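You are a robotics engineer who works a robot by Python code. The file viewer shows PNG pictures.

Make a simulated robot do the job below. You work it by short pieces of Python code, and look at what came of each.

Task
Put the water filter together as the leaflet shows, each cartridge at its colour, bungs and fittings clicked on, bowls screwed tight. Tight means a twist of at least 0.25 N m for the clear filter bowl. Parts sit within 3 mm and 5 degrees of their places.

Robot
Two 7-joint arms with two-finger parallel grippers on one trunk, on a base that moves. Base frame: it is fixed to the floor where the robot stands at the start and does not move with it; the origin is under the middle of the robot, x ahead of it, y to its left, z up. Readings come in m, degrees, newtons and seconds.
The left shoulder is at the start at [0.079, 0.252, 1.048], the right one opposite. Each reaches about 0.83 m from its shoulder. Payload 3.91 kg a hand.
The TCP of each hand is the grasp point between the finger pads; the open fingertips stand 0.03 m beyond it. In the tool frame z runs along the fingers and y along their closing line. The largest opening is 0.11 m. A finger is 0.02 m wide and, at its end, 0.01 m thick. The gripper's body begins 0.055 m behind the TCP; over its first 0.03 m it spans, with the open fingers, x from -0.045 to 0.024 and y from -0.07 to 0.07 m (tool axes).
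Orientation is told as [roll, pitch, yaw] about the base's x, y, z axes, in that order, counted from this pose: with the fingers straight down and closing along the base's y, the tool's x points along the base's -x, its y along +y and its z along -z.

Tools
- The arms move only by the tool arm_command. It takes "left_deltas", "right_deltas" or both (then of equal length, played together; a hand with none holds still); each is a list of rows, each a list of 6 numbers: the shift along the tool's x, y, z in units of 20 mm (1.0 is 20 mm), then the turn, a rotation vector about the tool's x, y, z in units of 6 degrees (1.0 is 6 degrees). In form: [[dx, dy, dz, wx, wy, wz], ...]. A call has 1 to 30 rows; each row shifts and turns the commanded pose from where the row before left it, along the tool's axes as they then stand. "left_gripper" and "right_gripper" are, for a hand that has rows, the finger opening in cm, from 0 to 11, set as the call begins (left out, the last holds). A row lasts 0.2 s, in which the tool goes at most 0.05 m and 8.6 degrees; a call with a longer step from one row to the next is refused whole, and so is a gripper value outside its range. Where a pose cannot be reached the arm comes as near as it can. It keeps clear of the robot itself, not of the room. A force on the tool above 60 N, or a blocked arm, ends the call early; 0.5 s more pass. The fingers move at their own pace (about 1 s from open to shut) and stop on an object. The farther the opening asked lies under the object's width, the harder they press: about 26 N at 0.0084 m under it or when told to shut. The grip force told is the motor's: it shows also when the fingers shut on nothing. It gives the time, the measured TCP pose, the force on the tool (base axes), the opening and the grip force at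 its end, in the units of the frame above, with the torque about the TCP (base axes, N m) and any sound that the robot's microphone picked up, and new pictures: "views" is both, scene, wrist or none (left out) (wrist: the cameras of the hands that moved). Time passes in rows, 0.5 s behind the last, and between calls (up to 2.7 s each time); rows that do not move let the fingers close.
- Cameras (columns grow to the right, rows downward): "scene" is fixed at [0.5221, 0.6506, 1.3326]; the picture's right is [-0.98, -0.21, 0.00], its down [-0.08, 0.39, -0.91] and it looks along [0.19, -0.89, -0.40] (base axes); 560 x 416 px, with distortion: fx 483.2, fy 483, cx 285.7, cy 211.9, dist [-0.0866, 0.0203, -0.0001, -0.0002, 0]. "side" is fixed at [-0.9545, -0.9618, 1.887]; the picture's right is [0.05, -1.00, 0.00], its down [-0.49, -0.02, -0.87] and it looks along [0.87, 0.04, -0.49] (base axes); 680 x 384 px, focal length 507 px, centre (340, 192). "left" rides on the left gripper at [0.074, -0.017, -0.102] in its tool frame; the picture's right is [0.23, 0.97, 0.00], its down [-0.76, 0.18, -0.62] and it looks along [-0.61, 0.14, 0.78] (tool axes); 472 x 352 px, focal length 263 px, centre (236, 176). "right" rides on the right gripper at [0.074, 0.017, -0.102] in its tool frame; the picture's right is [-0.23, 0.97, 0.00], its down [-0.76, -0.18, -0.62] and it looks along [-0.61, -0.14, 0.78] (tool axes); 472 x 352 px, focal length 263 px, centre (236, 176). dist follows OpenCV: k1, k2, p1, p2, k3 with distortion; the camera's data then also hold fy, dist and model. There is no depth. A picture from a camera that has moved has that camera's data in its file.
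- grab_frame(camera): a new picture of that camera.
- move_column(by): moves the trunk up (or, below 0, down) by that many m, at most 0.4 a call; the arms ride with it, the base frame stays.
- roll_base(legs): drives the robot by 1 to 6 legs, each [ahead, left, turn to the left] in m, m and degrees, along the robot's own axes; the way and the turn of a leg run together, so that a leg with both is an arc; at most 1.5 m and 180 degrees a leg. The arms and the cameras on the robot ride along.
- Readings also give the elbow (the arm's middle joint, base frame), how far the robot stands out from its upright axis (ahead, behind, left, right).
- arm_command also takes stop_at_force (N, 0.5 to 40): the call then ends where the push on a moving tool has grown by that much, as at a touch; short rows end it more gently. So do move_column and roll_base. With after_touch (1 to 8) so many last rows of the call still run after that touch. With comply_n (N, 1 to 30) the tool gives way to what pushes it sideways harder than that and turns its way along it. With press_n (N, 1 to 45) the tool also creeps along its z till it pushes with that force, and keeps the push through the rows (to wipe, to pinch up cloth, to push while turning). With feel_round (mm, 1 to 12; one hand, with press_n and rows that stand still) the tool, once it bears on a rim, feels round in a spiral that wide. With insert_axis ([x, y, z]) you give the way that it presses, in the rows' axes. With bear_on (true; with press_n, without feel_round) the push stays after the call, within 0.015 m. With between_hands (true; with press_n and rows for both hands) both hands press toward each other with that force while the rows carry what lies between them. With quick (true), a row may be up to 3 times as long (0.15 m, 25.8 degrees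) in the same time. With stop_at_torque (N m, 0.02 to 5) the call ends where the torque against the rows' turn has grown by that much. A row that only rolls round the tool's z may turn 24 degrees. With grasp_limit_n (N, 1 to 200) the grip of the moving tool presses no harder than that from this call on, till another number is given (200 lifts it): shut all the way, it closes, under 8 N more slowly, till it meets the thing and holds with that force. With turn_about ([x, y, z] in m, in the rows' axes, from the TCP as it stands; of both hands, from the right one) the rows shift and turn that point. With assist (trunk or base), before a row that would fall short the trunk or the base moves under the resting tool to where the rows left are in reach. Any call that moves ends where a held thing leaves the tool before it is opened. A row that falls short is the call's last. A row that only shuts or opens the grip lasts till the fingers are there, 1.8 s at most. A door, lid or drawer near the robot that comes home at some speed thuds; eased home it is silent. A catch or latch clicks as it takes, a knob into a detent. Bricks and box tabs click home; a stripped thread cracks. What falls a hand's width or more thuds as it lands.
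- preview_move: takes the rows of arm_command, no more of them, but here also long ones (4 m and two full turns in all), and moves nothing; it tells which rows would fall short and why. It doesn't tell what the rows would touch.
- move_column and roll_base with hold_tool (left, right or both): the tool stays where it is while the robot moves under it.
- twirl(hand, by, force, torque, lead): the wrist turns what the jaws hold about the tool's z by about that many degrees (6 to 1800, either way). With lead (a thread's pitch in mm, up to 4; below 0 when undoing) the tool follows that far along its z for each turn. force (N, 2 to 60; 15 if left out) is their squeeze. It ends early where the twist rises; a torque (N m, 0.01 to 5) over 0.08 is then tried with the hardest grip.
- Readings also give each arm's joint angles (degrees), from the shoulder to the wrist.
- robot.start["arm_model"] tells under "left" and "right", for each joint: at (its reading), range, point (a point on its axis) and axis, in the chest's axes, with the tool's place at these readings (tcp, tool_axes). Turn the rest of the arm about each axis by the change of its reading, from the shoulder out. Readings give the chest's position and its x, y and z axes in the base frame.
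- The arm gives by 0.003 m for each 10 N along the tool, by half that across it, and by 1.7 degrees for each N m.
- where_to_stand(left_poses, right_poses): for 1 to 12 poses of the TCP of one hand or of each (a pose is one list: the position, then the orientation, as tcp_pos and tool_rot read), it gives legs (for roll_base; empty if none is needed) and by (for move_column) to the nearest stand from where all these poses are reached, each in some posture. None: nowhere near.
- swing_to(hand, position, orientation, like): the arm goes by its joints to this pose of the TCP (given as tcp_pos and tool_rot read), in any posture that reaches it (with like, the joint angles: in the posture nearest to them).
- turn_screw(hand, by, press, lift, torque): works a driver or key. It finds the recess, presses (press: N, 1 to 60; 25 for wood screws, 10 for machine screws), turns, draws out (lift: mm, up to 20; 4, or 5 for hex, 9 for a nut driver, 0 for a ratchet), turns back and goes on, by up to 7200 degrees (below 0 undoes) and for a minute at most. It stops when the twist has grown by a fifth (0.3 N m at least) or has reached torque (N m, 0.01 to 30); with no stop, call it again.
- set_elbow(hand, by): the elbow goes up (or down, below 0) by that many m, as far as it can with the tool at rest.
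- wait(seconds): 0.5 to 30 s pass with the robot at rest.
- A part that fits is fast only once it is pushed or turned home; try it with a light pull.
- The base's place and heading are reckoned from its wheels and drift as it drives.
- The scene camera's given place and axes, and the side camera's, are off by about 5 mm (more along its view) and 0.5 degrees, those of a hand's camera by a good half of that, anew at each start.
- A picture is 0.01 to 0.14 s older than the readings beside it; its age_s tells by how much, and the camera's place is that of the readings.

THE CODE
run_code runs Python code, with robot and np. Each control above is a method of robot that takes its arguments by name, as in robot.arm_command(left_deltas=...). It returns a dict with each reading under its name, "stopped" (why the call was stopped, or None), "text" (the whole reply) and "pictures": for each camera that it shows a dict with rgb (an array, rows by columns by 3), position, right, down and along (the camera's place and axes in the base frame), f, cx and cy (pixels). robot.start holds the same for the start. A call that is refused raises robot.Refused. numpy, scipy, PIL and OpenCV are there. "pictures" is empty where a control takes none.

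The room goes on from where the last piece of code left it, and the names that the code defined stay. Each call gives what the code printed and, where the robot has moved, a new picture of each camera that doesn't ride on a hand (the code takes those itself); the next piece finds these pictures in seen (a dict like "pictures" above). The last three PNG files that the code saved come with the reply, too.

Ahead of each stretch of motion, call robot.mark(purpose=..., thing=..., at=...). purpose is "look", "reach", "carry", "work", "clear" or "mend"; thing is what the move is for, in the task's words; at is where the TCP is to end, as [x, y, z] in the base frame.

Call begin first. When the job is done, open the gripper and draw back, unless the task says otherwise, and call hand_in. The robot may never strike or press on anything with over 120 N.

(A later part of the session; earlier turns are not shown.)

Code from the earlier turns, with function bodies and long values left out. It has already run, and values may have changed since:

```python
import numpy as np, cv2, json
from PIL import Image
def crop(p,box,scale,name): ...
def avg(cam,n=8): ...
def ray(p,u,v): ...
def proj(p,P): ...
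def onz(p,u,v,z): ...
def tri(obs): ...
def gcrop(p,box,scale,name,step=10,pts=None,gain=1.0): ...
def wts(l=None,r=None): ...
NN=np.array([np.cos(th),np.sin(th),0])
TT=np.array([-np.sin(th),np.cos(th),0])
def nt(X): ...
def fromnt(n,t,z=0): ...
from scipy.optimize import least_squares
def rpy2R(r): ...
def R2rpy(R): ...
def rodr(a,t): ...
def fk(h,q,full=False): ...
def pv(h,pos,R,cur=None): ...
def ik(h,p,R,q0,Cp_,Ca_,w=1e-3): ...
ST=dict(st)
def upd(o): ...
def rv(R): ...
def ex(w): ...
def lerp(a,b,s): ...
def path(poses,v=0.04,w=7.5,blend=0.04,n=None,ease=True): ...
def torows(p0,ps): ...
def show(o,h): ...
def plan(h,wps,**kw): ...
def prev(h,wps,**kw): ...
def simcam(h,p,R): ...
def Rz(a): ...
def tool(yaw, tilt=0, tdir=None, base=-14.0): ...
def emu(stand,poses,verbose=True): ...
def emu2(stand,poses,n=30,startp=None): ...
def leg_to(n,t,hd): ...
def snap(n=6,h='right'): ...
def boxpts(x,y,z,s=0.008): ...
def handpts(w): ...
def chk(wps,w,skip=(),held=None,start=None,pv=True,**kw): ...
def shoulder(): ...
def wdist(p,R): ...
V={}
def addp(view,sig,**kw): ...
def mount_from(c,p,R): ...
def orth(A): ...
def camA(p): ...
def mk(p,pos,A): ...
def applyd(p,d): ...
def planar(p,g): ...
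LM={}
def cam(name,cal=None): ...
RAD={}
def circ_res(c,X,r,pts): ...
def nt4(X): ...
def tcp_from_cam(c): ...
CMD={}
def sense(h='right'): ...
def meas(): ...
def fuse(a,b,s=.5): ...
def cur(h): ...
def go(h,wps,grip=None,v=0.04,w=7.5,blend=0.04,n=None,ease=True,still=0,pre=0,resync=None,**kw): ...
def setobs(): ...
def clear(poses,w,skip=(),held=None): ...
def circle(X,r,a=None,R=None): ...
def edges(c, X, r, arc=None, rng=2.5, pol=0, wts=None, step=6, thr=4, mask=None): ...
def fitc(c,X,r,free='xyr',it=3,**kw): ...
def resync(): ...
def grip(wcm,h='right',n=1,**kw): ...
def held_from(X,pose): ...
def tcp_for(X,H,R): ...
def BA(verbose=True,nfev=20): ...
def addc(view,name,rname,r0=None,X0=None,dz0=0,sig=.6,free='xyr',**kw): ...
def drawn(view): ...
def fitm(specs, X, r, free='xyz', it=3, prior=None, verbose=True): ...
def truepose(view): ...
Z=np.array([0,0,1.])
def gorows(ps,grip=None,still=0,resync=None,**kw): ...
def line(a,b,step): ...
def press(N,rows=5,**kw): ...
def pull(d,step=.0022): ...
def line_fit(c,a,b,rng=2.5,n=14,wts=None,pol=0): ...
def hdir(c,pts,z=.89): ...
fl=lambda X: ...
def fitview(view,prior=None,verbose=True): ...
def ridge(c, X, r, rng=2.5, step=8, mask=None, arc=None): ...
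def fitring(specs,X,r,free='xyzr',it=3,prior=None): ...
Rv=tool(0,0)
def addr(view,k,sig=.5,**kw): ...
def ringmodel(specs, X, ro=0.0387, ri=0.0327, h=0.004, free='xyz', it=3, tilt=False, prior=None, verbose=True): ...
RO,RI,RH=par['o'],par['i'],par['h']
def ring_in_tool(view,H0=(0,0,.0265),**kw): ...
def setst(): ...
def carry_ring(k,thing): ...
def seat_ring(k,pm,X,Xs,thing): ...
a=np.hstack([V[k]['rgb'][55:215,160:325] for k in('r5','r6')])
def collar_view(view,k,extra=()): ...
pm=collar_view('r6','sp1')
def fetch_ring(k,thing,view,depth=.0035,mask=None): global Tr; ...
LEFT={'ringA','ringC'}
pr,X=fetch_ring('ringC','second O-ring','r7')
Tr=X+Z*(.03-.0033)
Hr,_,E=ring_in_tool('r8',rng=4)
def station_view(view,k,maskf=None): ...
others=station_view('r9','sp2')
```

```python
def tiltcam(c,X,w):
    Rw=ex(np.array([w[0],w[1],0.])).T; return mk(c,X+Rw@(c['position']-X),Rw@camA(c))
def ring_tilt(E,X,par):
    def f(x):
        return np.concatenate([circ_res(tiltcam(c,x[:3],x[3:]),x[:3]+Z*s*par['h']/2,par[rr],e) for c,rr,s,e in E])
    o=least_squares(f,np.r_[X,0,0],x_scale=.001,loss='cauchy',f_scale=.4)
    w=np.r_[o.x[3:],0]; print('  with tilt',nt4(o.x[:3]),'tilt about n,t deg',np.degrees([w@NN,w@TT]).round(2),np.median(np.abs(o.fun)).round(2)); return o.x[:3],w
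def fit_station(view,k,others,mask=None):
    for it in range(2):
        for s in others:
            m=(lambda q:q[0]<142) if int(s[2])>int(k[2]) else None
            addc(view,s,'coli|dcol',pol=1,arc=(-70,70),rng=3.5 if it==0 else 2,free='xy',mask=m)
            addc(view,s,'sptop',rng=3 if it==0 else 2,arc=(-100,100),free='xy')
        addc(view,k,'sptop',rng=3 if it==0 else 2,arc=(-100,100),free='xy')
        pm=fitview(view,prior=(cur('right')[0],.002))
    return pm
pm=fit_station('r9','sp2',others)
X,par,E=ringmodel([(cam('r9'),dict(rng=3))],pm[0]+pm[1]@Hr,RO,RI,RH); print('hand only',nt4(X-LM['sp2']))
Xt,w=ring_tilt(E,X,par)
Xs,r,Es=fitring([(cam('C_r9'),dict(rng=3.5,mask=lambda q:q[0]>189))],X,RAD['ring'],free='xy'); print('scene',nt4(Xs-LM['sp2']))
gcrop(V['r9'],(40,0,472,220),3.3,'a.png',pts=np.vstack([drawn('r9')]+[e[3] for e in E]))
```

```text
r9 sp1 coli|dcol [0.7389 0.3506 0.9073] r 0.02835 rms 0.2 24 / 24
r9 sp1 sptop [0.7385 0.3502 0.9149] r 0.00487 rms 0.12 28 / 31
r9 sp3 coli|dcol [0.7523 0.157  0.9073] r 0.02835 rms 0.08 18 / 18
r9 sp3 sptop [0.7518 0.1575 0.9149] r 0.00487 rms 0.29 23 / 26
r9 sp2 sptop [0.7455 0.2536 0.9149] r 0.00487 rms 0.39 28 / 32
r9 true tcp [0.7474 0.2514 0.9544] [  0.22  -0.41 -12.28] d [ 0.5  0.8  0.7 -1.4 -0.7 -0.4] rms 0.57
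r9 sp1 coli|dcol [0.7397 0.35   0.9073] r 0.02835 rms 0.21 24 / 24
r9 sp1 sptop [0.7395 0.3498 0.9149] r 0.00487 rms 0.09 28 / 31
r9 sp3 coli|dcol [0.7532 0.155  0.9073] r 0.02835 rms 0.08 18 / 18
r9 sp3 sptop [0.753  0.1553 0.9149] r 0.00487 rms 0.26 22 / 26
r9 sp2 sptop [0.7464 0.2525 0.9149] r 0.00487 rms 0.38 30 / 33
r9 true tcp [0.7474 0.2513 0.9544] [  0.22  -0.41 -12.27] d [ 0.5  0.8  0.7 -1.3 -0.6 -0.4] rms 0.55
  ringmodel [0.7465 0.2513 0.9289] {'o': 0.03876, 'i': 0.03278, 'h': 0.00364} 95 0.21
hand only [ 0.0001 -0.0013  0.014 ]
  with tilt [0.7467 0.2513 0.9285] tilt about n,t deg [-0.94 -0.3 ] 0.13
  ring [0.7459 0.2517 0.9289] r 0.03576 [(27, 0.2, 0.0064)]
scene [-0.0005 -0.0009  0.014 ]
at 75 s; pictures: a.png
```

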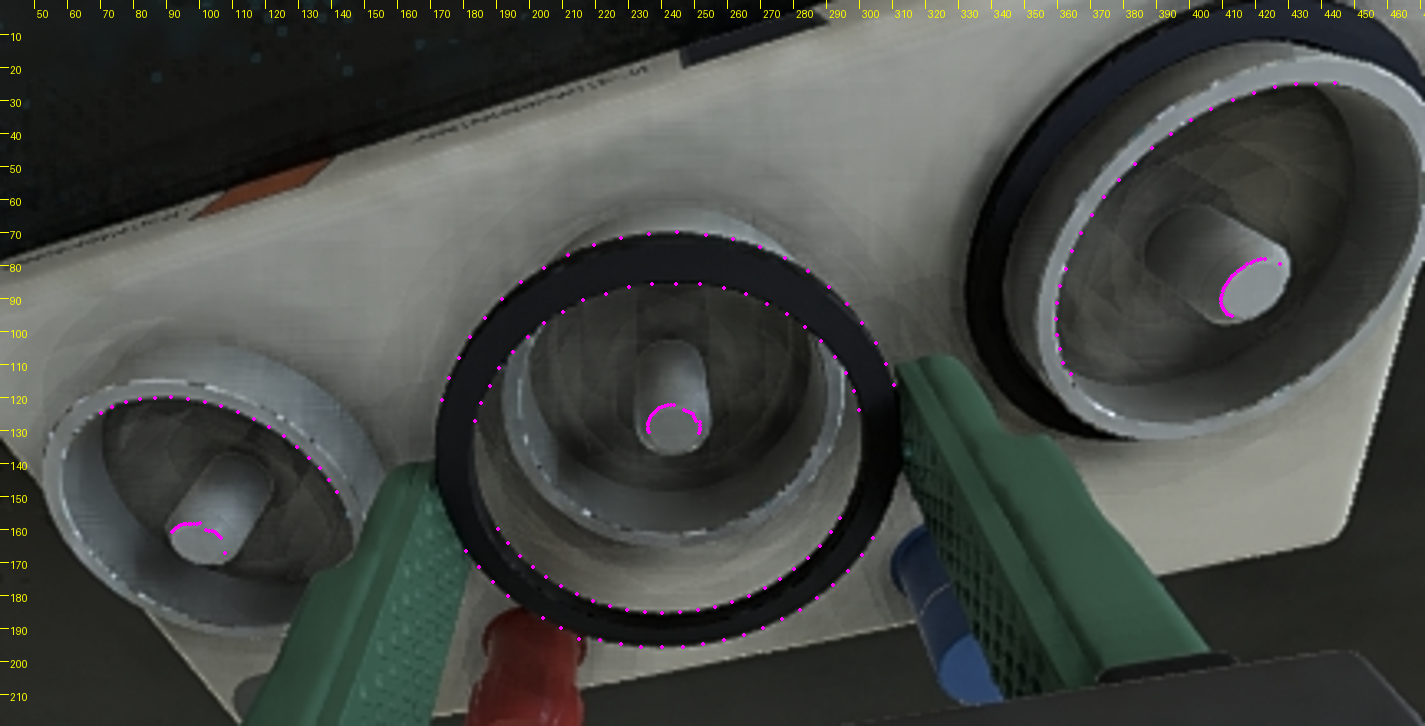

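```python
def seat_ring(k,pm,X,Xs,thing):
    Rm=cur('right')[1]; CMD['right']=(pm[0],Rm)
    off=X*.7+Xs*.3-LM[k]; off[2]=0
    seat=pm[0]-off; seat[2]=LM['redspot'][2]+.0308
    a=(np.r_[seat[:2],pm[0][2]-.012],Rm); ps=line(cur('right'),a,.004)+line(a,(seat,Rm),.003)
    robot.mark(purpose='carry',thing=thing,at=fl(seat))
    return gorows(ps,stop_at_force=4)
o=seat_ring('sp2',pm,X,Xs,'second O-ring')
V['r10']=snap()
if sense()[0][2]<0.926:
    robot.mark(purpose='clear',thing='second O-ring',at=fl(cur('right')[0]+Z*.07)); grip(8.5)
V['r11']=snap(); a=np.hstack([V[k]['rgb'][55:215,160:325] for k in('r10','r11')]); Image.fromarray(np.clip(a*1.3,0,255).astype(np.uint8)).resize((1485,720),Image.BICUBIC).save('a.png')
gcrop(avg('scene',5),(140,255,250,355),8,'b.png',gain=1.5)
pm=collar_view('r11','sp2')
X,par,E=ringmodel([(cam('r11'),dict(rng=4,use=(0,)))],np.r_[LM['sp2'][:2],.893],RO,RI,RH,free='z')
```

```text
right t 78.0 pos [0.7836, 0.0642, 0.9223] rot [0.2, -0.3, -12.2] F [0.4, -0.9, 1.0] T [-0.02, 0.02, -0.05] w 0.0775 gf 9.9 q [103.5, 16.0, -85.5, 89.6, 79.7, -91.5, 112.1] stopped: stopped in row 11 (right hand): the force on the tool changed by as much as was asked; the commanded pose now lies on the row's line, as far along as the tool got
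  >> right joints allow a turn about the tool's z of: [60.0, -280.0]
  >> stopped in row 11 (right hand): the force on the tool changed by as much as was asked; the commanded pose now lies on the row's line, as far along as the tool got
  rows 11 read-cmd [-1.3 -0.6  0.5] [ 0.17 -0.36 -0.22] nt [0.7462 0.2519 0.9224]
right t 78.5 pos [0.7841, 0.0643, 0.9223] rot [0.2, -0.3, -12.2] F [0.6, 0.3, 0.1] T [0.01, -0.05, -0.02] w 0.0852 gf 0.1 q [103.5, 16.0, -85.4, 89.6, 79.7, -91.5, 112.0] stopped: None
  >> right joints allow a turn about the tool's z of: [60.0, -280.0]
r11 sp2 coli|dcol [0.7456 0.2522 0.9073] r 0.02835 rms 0.3 24 / 24
r11 sp2 coli|dcol [0.7464 0.2525 0.9073] r 0.02835 rms 0.27 23 / 23
r11 sp2 sptop [0.7463 0.2522 0.9149] r 0.00487 rms 0.34 31 / 33
r11 true tcp [0.7486 0.2527 0.9232] [  0.24  -0.33 -12.24] d [ 0.7  0.7 -0.2 -0.3 -0.  -0.2] rms 0.65
  ringmodel [0.7464 0.2526 0.8955] {'o': 0.03876, 'i': 0.03278, 'h': 0.00364} 24 0.21
at 79 s; pictures: scene, side, a.png, b.png
```

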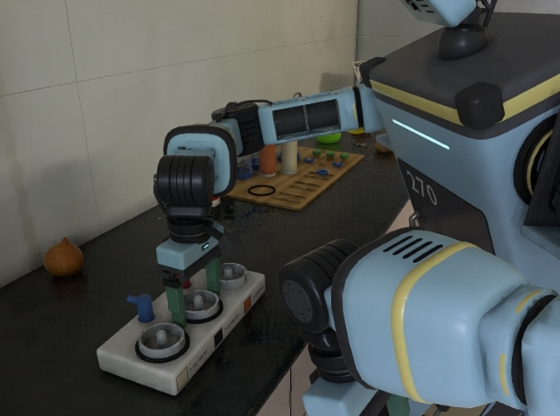

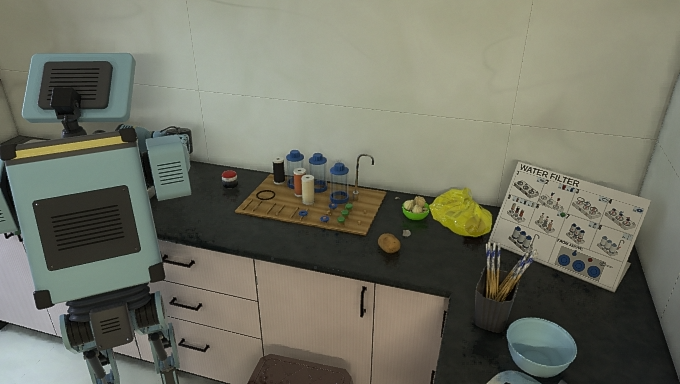

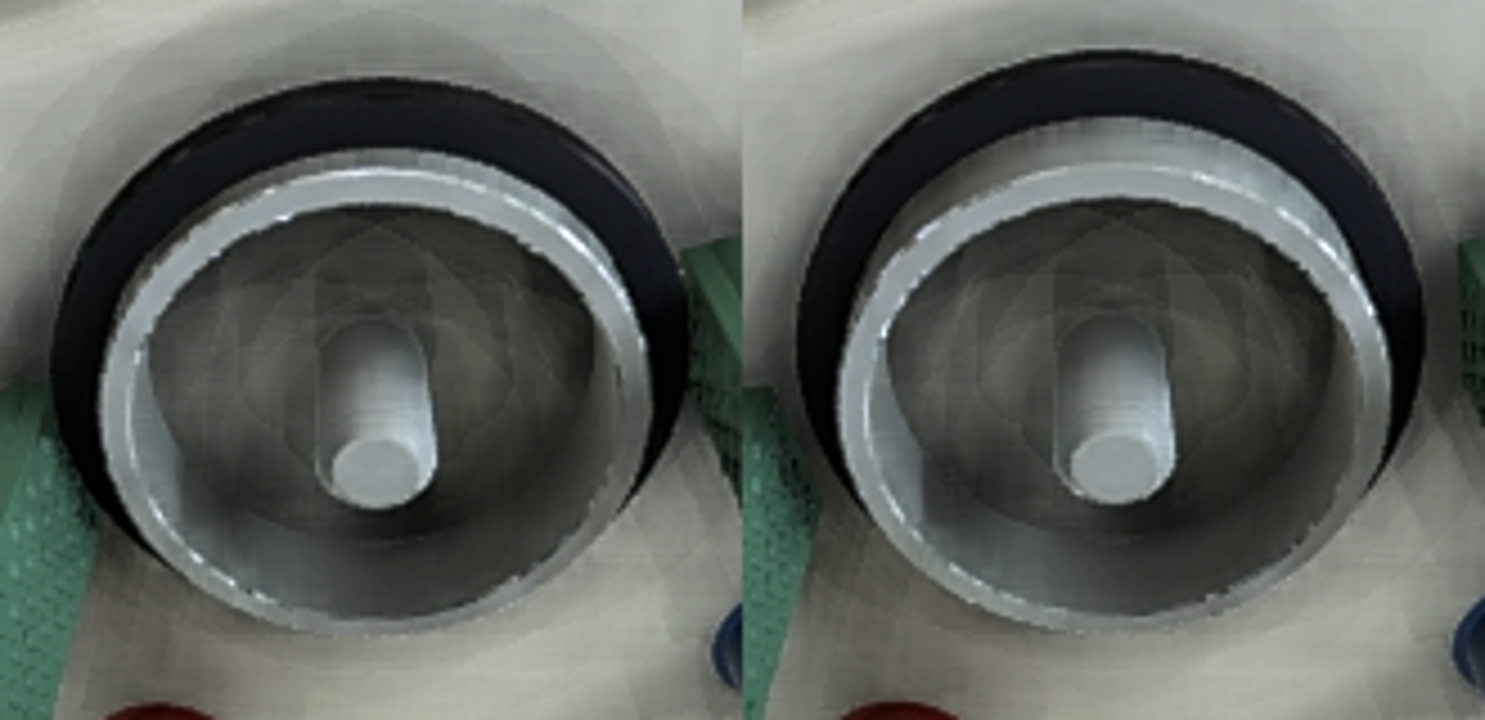

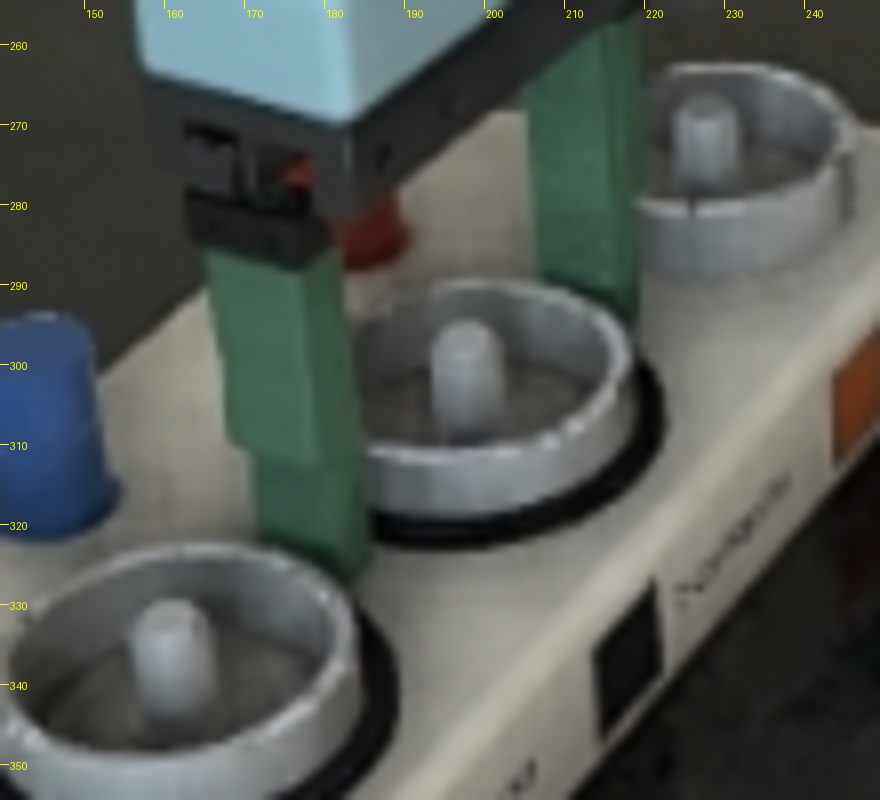

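```python
CMD['right']=(pm[0],cur('right')[1])
pr,X=fetch_ring('ringA','third O-ring','r12',depth=.0018)
```

```text
[(('finger', 's2'), 0.0131), (('finger', 's1'), 0.0142), (('finger', 's3'), 0.0146), (('body', 'bowlA'), 0.0338), (('finger', 'bluem'), 0.0367)]
18 rows: every row is in reach
right t 82.6 pos [0.8509, -0.5496, 0.9314] rot [0.0, 0.0, -14.1] F [-0.2, -0.2, 0.4] T [0.01, -0.01, 0.01] w 0.0852 gf 0.0 q [99.2, 108.8, -87.9, 108.6, 90.6, -77.6, 40.8] stopped: None
  >> right joints allow a turn about the tool's z of: [130.0, -210.0]
  rows 18 read-cmd [-1.6  3.2 -1.6] [ 0.   0.  -0.1] cam-cmd [-1.7  3.3  0.2] [-0.02  0.06 -0.15] nt [ 0.9585 -0.3274  0.9323]
  ring [ 0.9597 -0.3293  0.8598] r 0.03579 [(45, 0.06, 0.0069)]
r12 true tcp [ 0.9589 -0.3287  0.9331] [ -0.07   0.04 -14.16] d [-1.1  0.5  0.6 -0.3 -0.6 -0.1] rms 0.24
  ringmodel [ 0.9601 -0.3306  0.86  ] {'o': 0.03876, 'i': 0.03278, 'h': 0.00364} 96 0.07
at 83 s; pictures: scene, side, a.png
```

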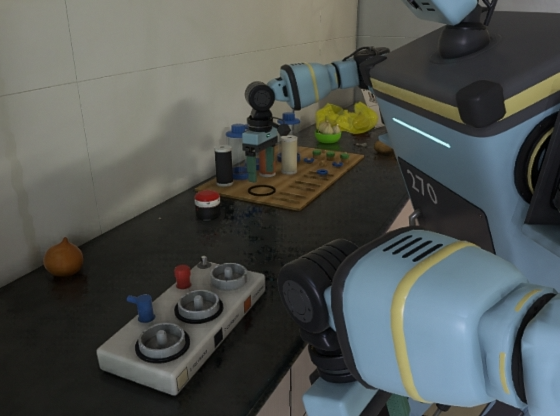

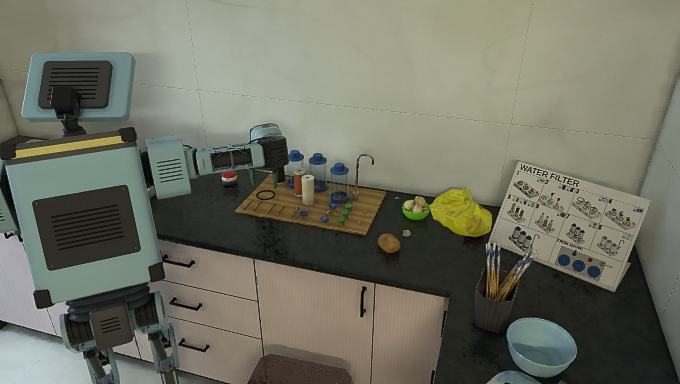

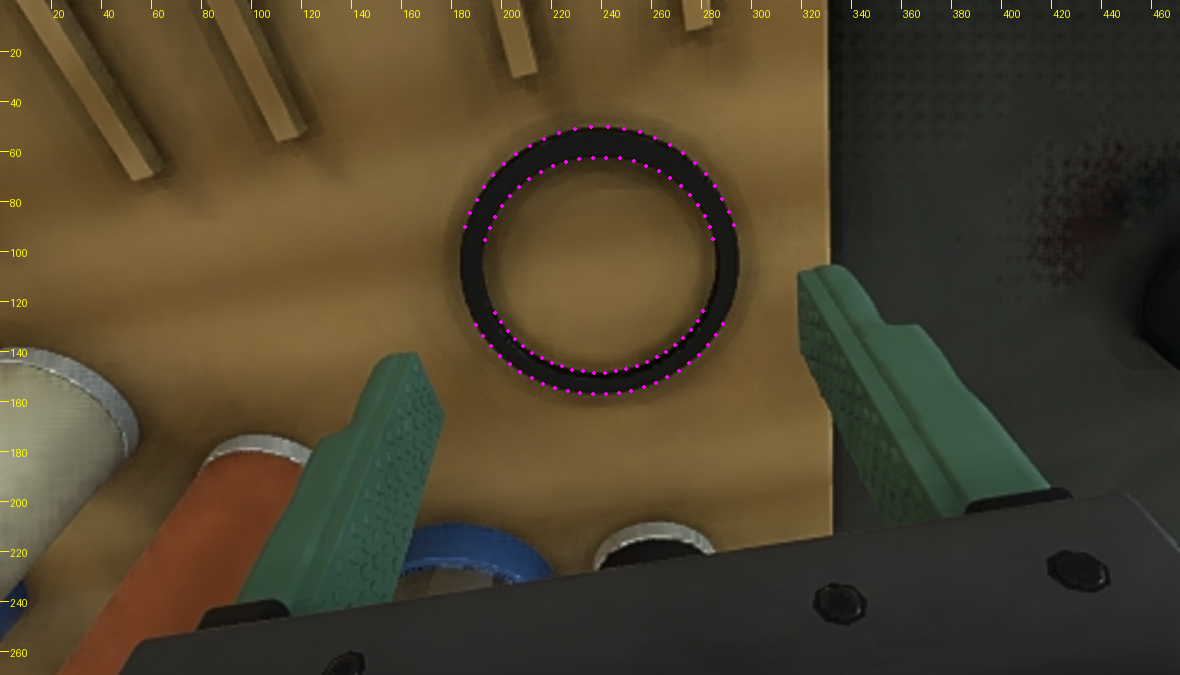

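```python
CMD['right']=(pr[0],Rv); Tr=X+Z*(.03-.0022)
a=(Tr+Z*.007,Rv); ps=line(cur('right'),a,.005)+line(a,(Tr,Rv),.0018)
o=gorows(ps,stop_at_force=3,resync=False)
V['r13']=snap(); H,_,E=ring_in_tool('r13',H0=(0,0,.028),rng=4)
if H[2]<.0298:
    o=grip(0,grasp_limit_n=10)
    V['r14']=snap(); Hr,_,E=ring_in_tool('r14',H0=H,rng=4); ring_tilt(E,_,dict(o=RO,i=RI,h=RH))
    gcrop(V['r14'],(130,40,370,230),5,'a.png',gain=1.5)
```

```text
right t 85.8 pos [0.8528, -0.5548, 0.8883] rot [0.0, -0.1, -14.1] F [0.9, -0.2, 0.5] T [-0.02, 0.01, 0.04] w 0.0852 gf 0.1 q [96.0, 106.7, -92.9, 106.2, 89.2, -69.6, 40.5] stopped: stopped in row 12 (right hand): the force on the tool changed by as much as was asked; the commanded pose now lies on the row's line, as far along as the tool got
  >> right joints allow a turn about the tool's z of: [130.0, -210.0]
  >> stopped in row 12 (right hand): the force on the tool changed by as much as was asked; the commanded pose now lies on the row's line, as far along as the tool got
  rows 12 read-cmd [ 1.6 -1.3  0.7] [-0.06 -0.07 -0.13] nt [ 0.9617 -0.3319  0.8886]
  ringmodel [ 0.9603 -0.3306  0.8594] {'o': 0.03876, 'i': 0.03278, 'h': 0.00364} 96 0.08
  ring in tool [ 1.47  1.31 29.42]
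right t 86.8 pos [0.8528, -0.5547, 0.8882] rot [0.1, -0.1, -14.1] F [0.0, -0.1, -0.5] T [0.0, 0.03, -0.01] w 0.0764 gf 10.4 q [96.0, 106.7, -92.9, 106.2, 89.2, -69.6, 40.5] stopped: None
  >> right joints allow a turn about the tool's z of: [130.0, -210.0]
  ringmodel [ 0.9601 -0.3319  0.8595] {'o': 0.03876, 'i': 0.03278, 'h': 0.00364} 95 0.09
  ring in tool [ 1.49 -0.11 29.23]
  with tilt [ 0.9601 -0.3318  0.8596] tilt about n,t deg [-0.2   0.16] 0.06
at 87 s; pictures: scene, side, a.png
```

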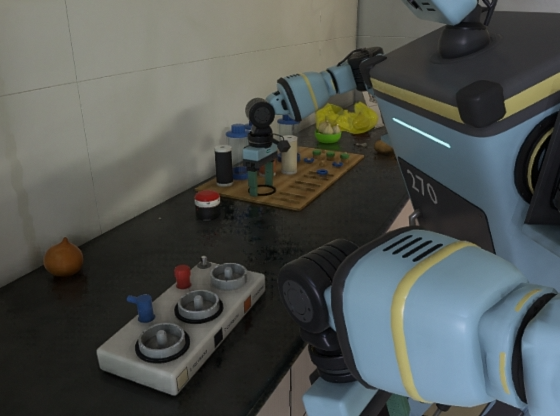

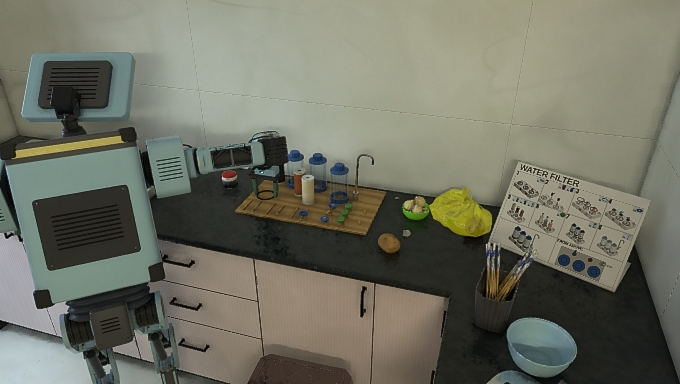

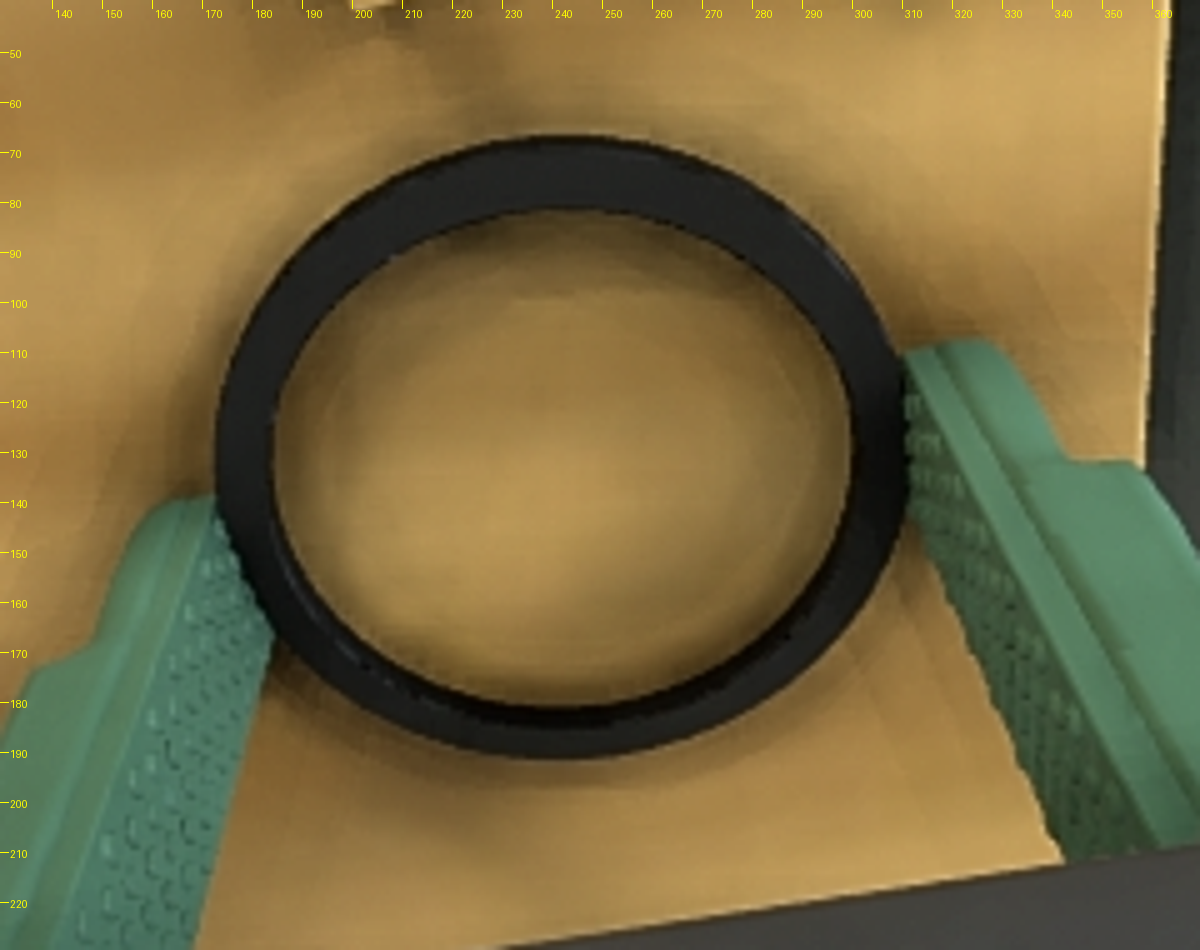

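```python
LEFT.discard('ringA')
CMD['right']=(Tr+Z*.0008,Rv)
p0=cur('right')[0]; Rm=tool(2,0); above=tcp_for(LM['sp3']+Z*.001,Hr,Rm)
ringpts=Hr+np.array([[.039*np.cos(a),.039*np.sin(a),.002] for a in np.linspace(0,6.28,24)])
wps=[(p0+Z*.10,Rv),(fromnt(0.87,-0.06,1.01),tool(0,0)),(above+Z*.06,Rm),(above+Z*.012,Rm)]
print(clear(path([cur('right')]+wps,v=.012,blend=.08)[3:],0.078,(),ringpts))
ps=path([cur('right')]+wps,v=.045,blend=.08); ps+=line(ps[-1],(above,Rm),.006)
print(robot.preview_move(right_deltas=torows(cur('right'),ps))['text'])
robot.mark(purpose='carry',thing='third O-ring',at=fl(tcp_for(LM['sp3']-Z*.021,Hr,Rm)))
o=gorows(ps)
others=station_view('r15','sp3')
pm=fit_station('r15','sp3',others)
X,par,E=ringmodel([(cam('r15'),dict(rng=3))],pm[0]+pm[1]@Hr,RO,RI,RH); print('hand only',nt4(X-LM['sp3']))
Xt,w=ring_tilt(E,X,par)
Xs,r,Es=fitring([(cam('C_r15'),dict(rng=3.5,mask=lambda q:q[0]>219))],X,RAD['ring'],free='xy'); print('scene',nt4(Xs-LM['sp3']))
gcrop(V['r15'],(40,0,472,220),3.3,'a.png',pts=np.vstack([drawn('r15')]+[e[3] for e in E]))
gcrop(V['C_r15'],(170,220,280,320),8,'b.png',gain=1.5)
```

```text
[(('held', 's3'), 0.0125), (('finger', 's3'), 0.0135), (('finger', 's2'), 0.0198), (('held', 'redm'), 0.0253), (('held', 's2'), 0.0282)]
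every row is in reach
right t 90.7 pos [0.7708, -0.033, 0.9448] rot [-0.1, -0.3, -12.0] F [0.0, -0.2, -0.1] T [-0.02, -0.01, 0.01] w 0.0764 gf 10.3 q [101.1, 31.8, -81.1, 111.1, 80.7, -96.1, 116.9] stopped: None
  >> right joints allow a turn about the tool's z of: [60.0, -290.0]
  rows 18 read-cmd [ 1.4 -0.4  0.4] [-0.16 -0.24 -0.02] nt [0.756  0.1549 0.9455]
r15 sp2 coli|dcol [0.7439 0.253  0.9073] r 0.02835 rms 0.19 24 / 24
r15 sp2 sptop [0.7436 0.2526 0.9149] r 0.00487 rms 0.19 24 / 31
r15 sp3 sptop [0.7511 0.1557 0.9149] r 0.00487 rms 0.32 17 / 21
r15 true tcp [0.7569 0.1547 0.9458] [ -0.02  -0.27 -12.25] d [-0.3  0.4  0.9 -0.2 -0.9  4.1] rms 0.66
r15 sp2 coli|dcol [0.7464 0.2528 0.9073] r 0.02835 rms 0.2 24 / 24
r15 sp2 sptop [0.7461 0.2525 0.9149] r 0.00487 rms 0.25 25 / 29
r15 sp3 sptop [0.7525 0.1555 0.9149] r 0.00487 rms 0.11 22 / 27
r15 true tcp [0.7571 0.1544 0.9466] [ -0.12  -0.29 -12.04] d [-0.7  1.1  0.4 -0.9  0.1  0.2] rms 0.47
  ringmodel [0.7557 0.1542 0.9176] {'o': 0.03876, 'i': 0.03278, 'h': 0.00364} 93 0.15
hand only [ 0.0025 -0.001   0.0027]
  with tilt [0.7558 0.1542 0.9173] tilt about n,t deg [-0.25 -0.26] 0.13
  ring [0.7544 0.1558 0.9176] r 0.03576 [(28, 0.15, 0.0067)]
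scene [0.0013 0.0007 0.0027]
at 91 s; pictures: scene, side, a.png, b.png
```

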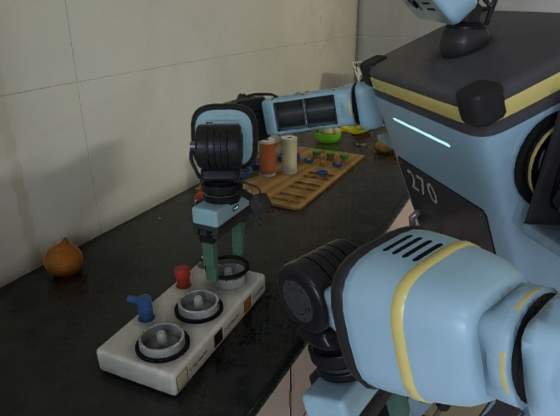

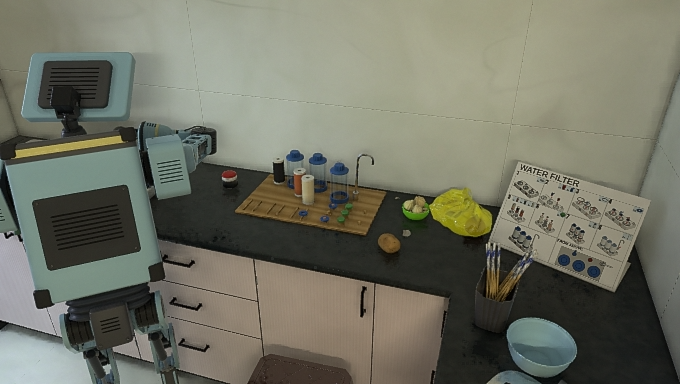

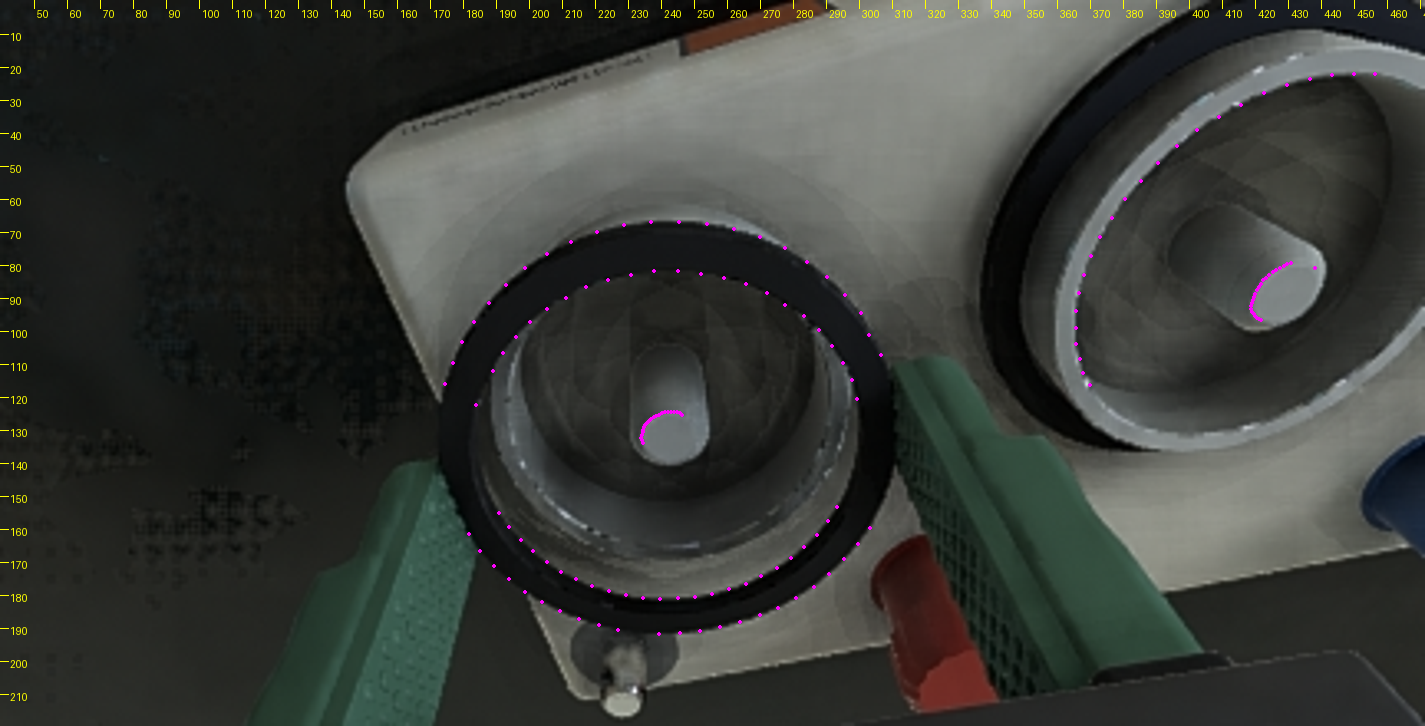

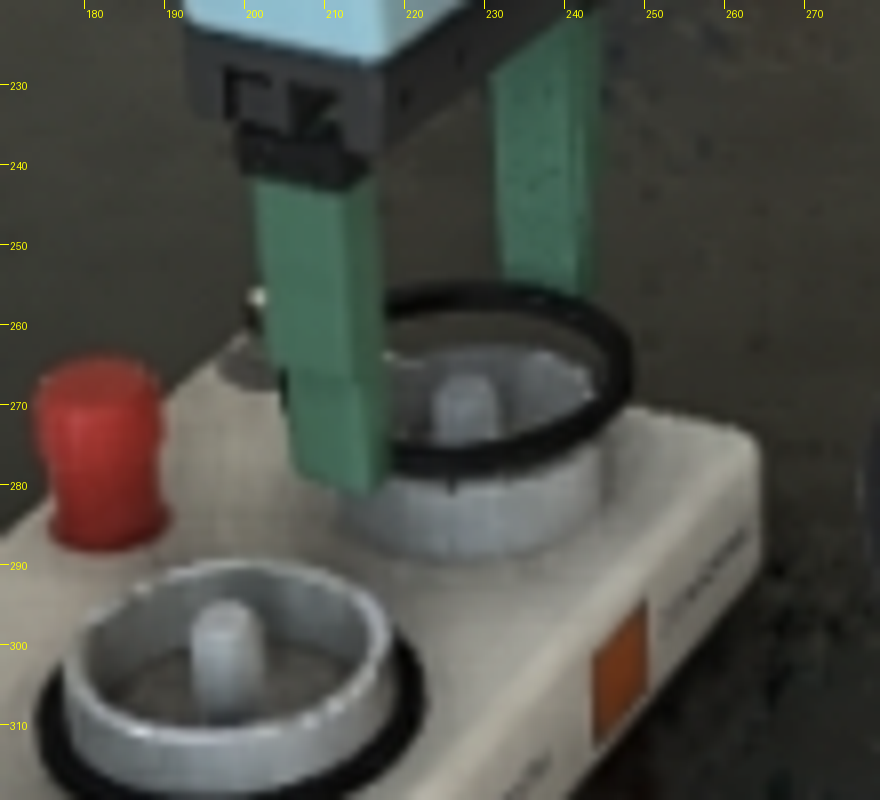

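```python
CMD['right']=(pm[0],Rm)
a=(pm[0]+fromnt(-.0024,.001,-.006),Rm)
o=gorows(line(cur('right'),a,.0025))
def ring_check(view,k):
    others=station_view(view,k)
    import io,contextlib
    with contextlib.redirect_stdout(io.StringIO()): pm=fit_station(view,k,others)
    X,par,E=ringmodel([(cam(view),dict(rng=3))],pm[0]+pm[1]@Hr,RO,RI,RH); print('true',nt4(pm[0]),'cmd',nt4(cur('right')[0]),'hand only',nt4(X-LM[k]))
    Xs,r,Es=fitring([(cam('C_'+view),dict(rng=3.5,mask=lambda q:q[0]>219))],X,RAD['ring'],free='xy'); print('scene',nt4(Xs-LM[k]))
    gcrop(V[view],(40,0,472,220),3.3,'a.png',pts=np.vstack([drawn(view)]+[e[3] for e in E])); return pm,X,Xs
pm,X,Xs=ring_check('r16','sp3')
```

```text
right t 91.6 pos [0.7663, -0.0311, 0.9384] rot [-0.1, -0.3, -12.0] F [0.0, -0.3, 0.4] T [0.01, -0.01, -0.01] w 0.0764 gf 10.3 q [100.5, 31.5, -81.5, 111.1, 79.9, -95.7, 117.2] stopped: None
  >> right joints allow a turn about the tool's z of: [60.0, -290.0]
  rows 3 read-cmd [-2.4 -0.1 -2. ] [-0.16 -0.25 -0.02] nt [0.7523 0.1553 0.9386]
  ringmodel [0.7532 0.1549 0.9104] {'o': 0.03876, 'i': 0.03278, 'h': 0.00364} 91 0.14
true [0.7545 0.1551 0.9395] cmd [0.7547 0.1554 0.9406] hand only [ 0.     -0.0002 -0.0044]
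  ring [0.753  0.1556 0.9104] r 0.03576 [(29, 0.09, 0.0066)]
scene [-0.0001  0.0005 -0.0044]
at 92 s; pictures: scene, side, a.png
```

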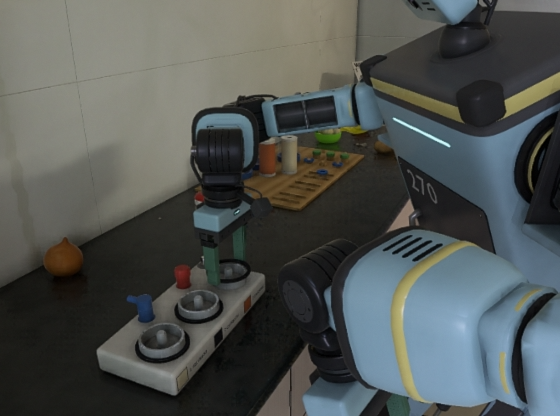

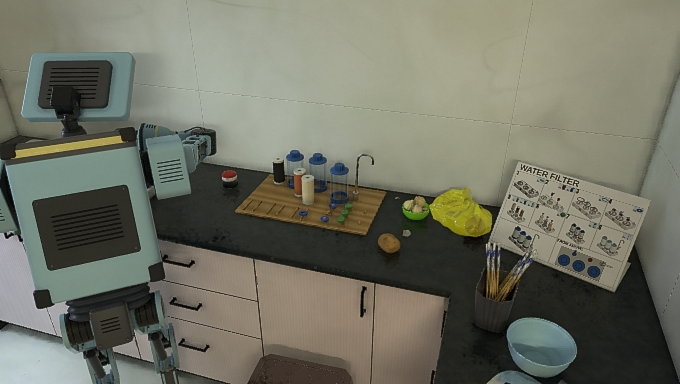

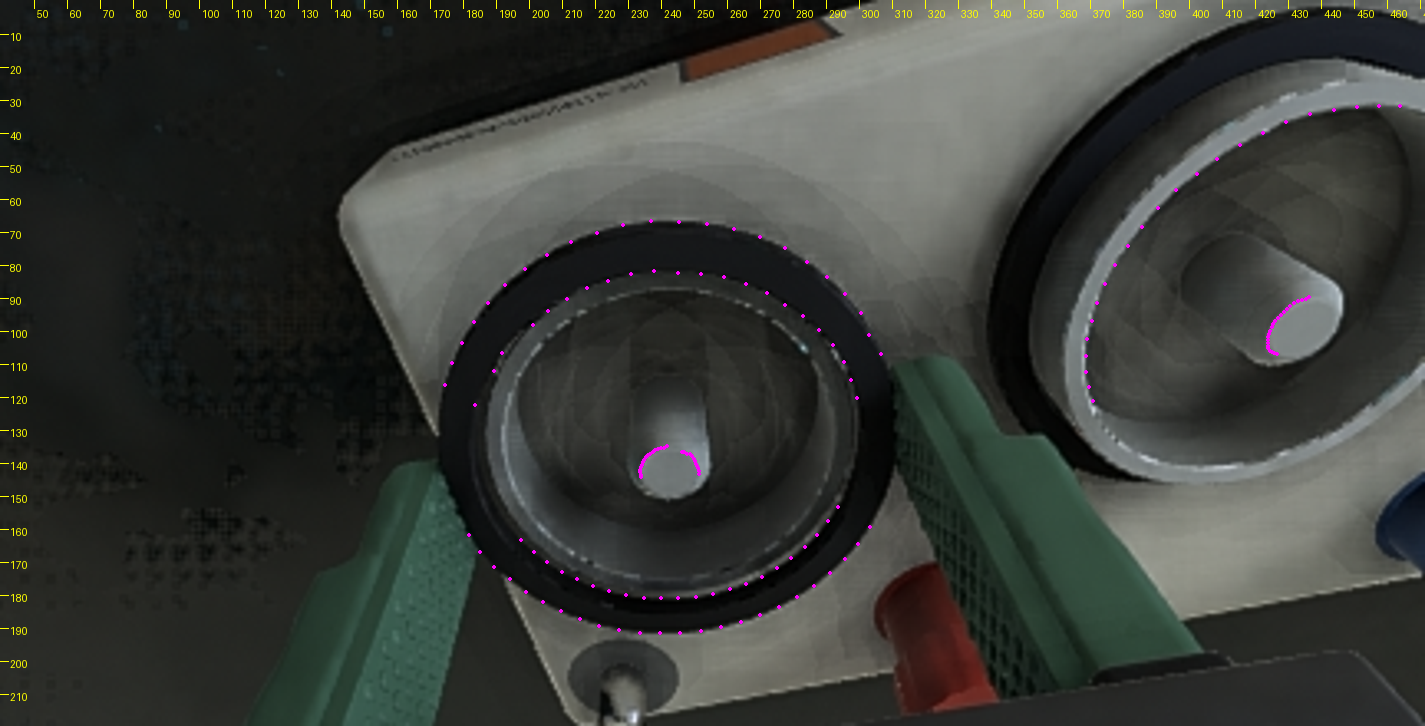

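```python
CMD['right']=(pm[0],Rm); seat=pm[0].copy(); seat[2]=.9237
o=gorows(line(cur('right'),(seat,Rm),.003),stop_at_force=4,resync=False)
V['r17']=snap()
if sense()[0][2]<0.9275:
    robot.mark(purpose='clear',thing='third O-ring',at=fl(cur('right')[0]+Z*.07)); grip(8.4)
V['r18']=snap(); a=np.hstack([V[k]['rgb'][55:215,160:325] for k in('r17','r18')]); Image.fromarray(np.clip(a*1.3,0,255).astype(np.uint8)).resize((1485,720),Image.BICUBIC).save('a.png')
gcrop(avg('scene',5),(120,235,280,375),7,'b.png',gain=1.5)
pm=collar_view('r18','sp3')
X,par,E=ringmodel([(cam('r18'),dict(rng=4,use=(0,)))],np.r_[LM['sp3'][:2],.894],RO,RI,RH,free='z')
c=cam('r18'); print('spigot width',np.linalg.norm(onz(c,231,150,.907)-onz(c,255,150,.907)))
# washer on the rail, from the view taken at the second ring
c=cam('r7'); X,par,E=ringmodel([(c,{})],onz(c,85,139,.8675),.0167,.00785,.004,free='xyzh'); LM['washA_c']=X
X2,par2,E=ringmodel([(cam('a1'),dict(use=(0,1,2)))],LM['washB']-Z*.002,.0167,.00785,.004,free='xyzh')
```

```text
right t 93.1 pos [0.7684, -0.0299, 0.9236] rot [-0.1, -0.3, -12.0] F [0.4, 0.0, -0.7] T [-0.03, 0.02, -0.04] w 0.0764 gf 10.6 q [99.0, 31.4, -82.4, 110.7, 78.2, -94.5, 116.8] stopped: None
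  >> right joints allow a turn about the tool's z of: [60.0, -290.0]
  rows 6 read-cmd [-1.8  1.1  0.6] [-0.18 -0.27 -0.02] nt [0.7527 0.1562 0.9243]
right t 93.7 pos [0.7683, -0.0299, 0.9234] rot [-0.1, -0.3, -12.0] F [1.1, 0.2, 0.4] T [0.03, -0.02, 0.04] w 0.0844 gf 0.1 q [99.0, 31.4, -82.4, 110.7, 78.1, -94.5, 116.8] stopped: None
  >> right joints allow a turn about the tool's z of: [60.0, -290.0]
r18 sp3 coli|dcol [0.7518 0.1551 0.9073] r 0.02835 rms 0.3 22 / 23
r18 sp3 coli|dcol [0.7531 0.1551 0.9073] r 0.02835 rms 0.29 23 / 23
r18 sp3 sptop [0.7531 0.1548 0.9149] r 0.00487 rms 0.28 32 / 33
r18 true tcp [0.7541 0.1556 0.924 ] [ -0.15  -0.32 -12.03] d [ 0.4  0.7  1.6 -0.5 -0.  -0.1] rms 0.54
  ringmodel [0.7531 0.1551 0.892 ] {'o': 0.03876, 'i': 0.03278, 'h': 0.00364} 24 0.19
spigot width 0.012724669521974407
  ringmodel [ 0.8596 -0.5247  0.877 ] {'o': 0.0167, 'i': 0.00785, 'h': 0.00308} 32 0.16
  ringmodel [ 0.8558 -0.6351  0.849 ] {'o': 0.0167, 'i': 0.00785, 'h': 0.0163} 43 0.29
at 94 s; pictures: scene, side, a.png, b.png
```

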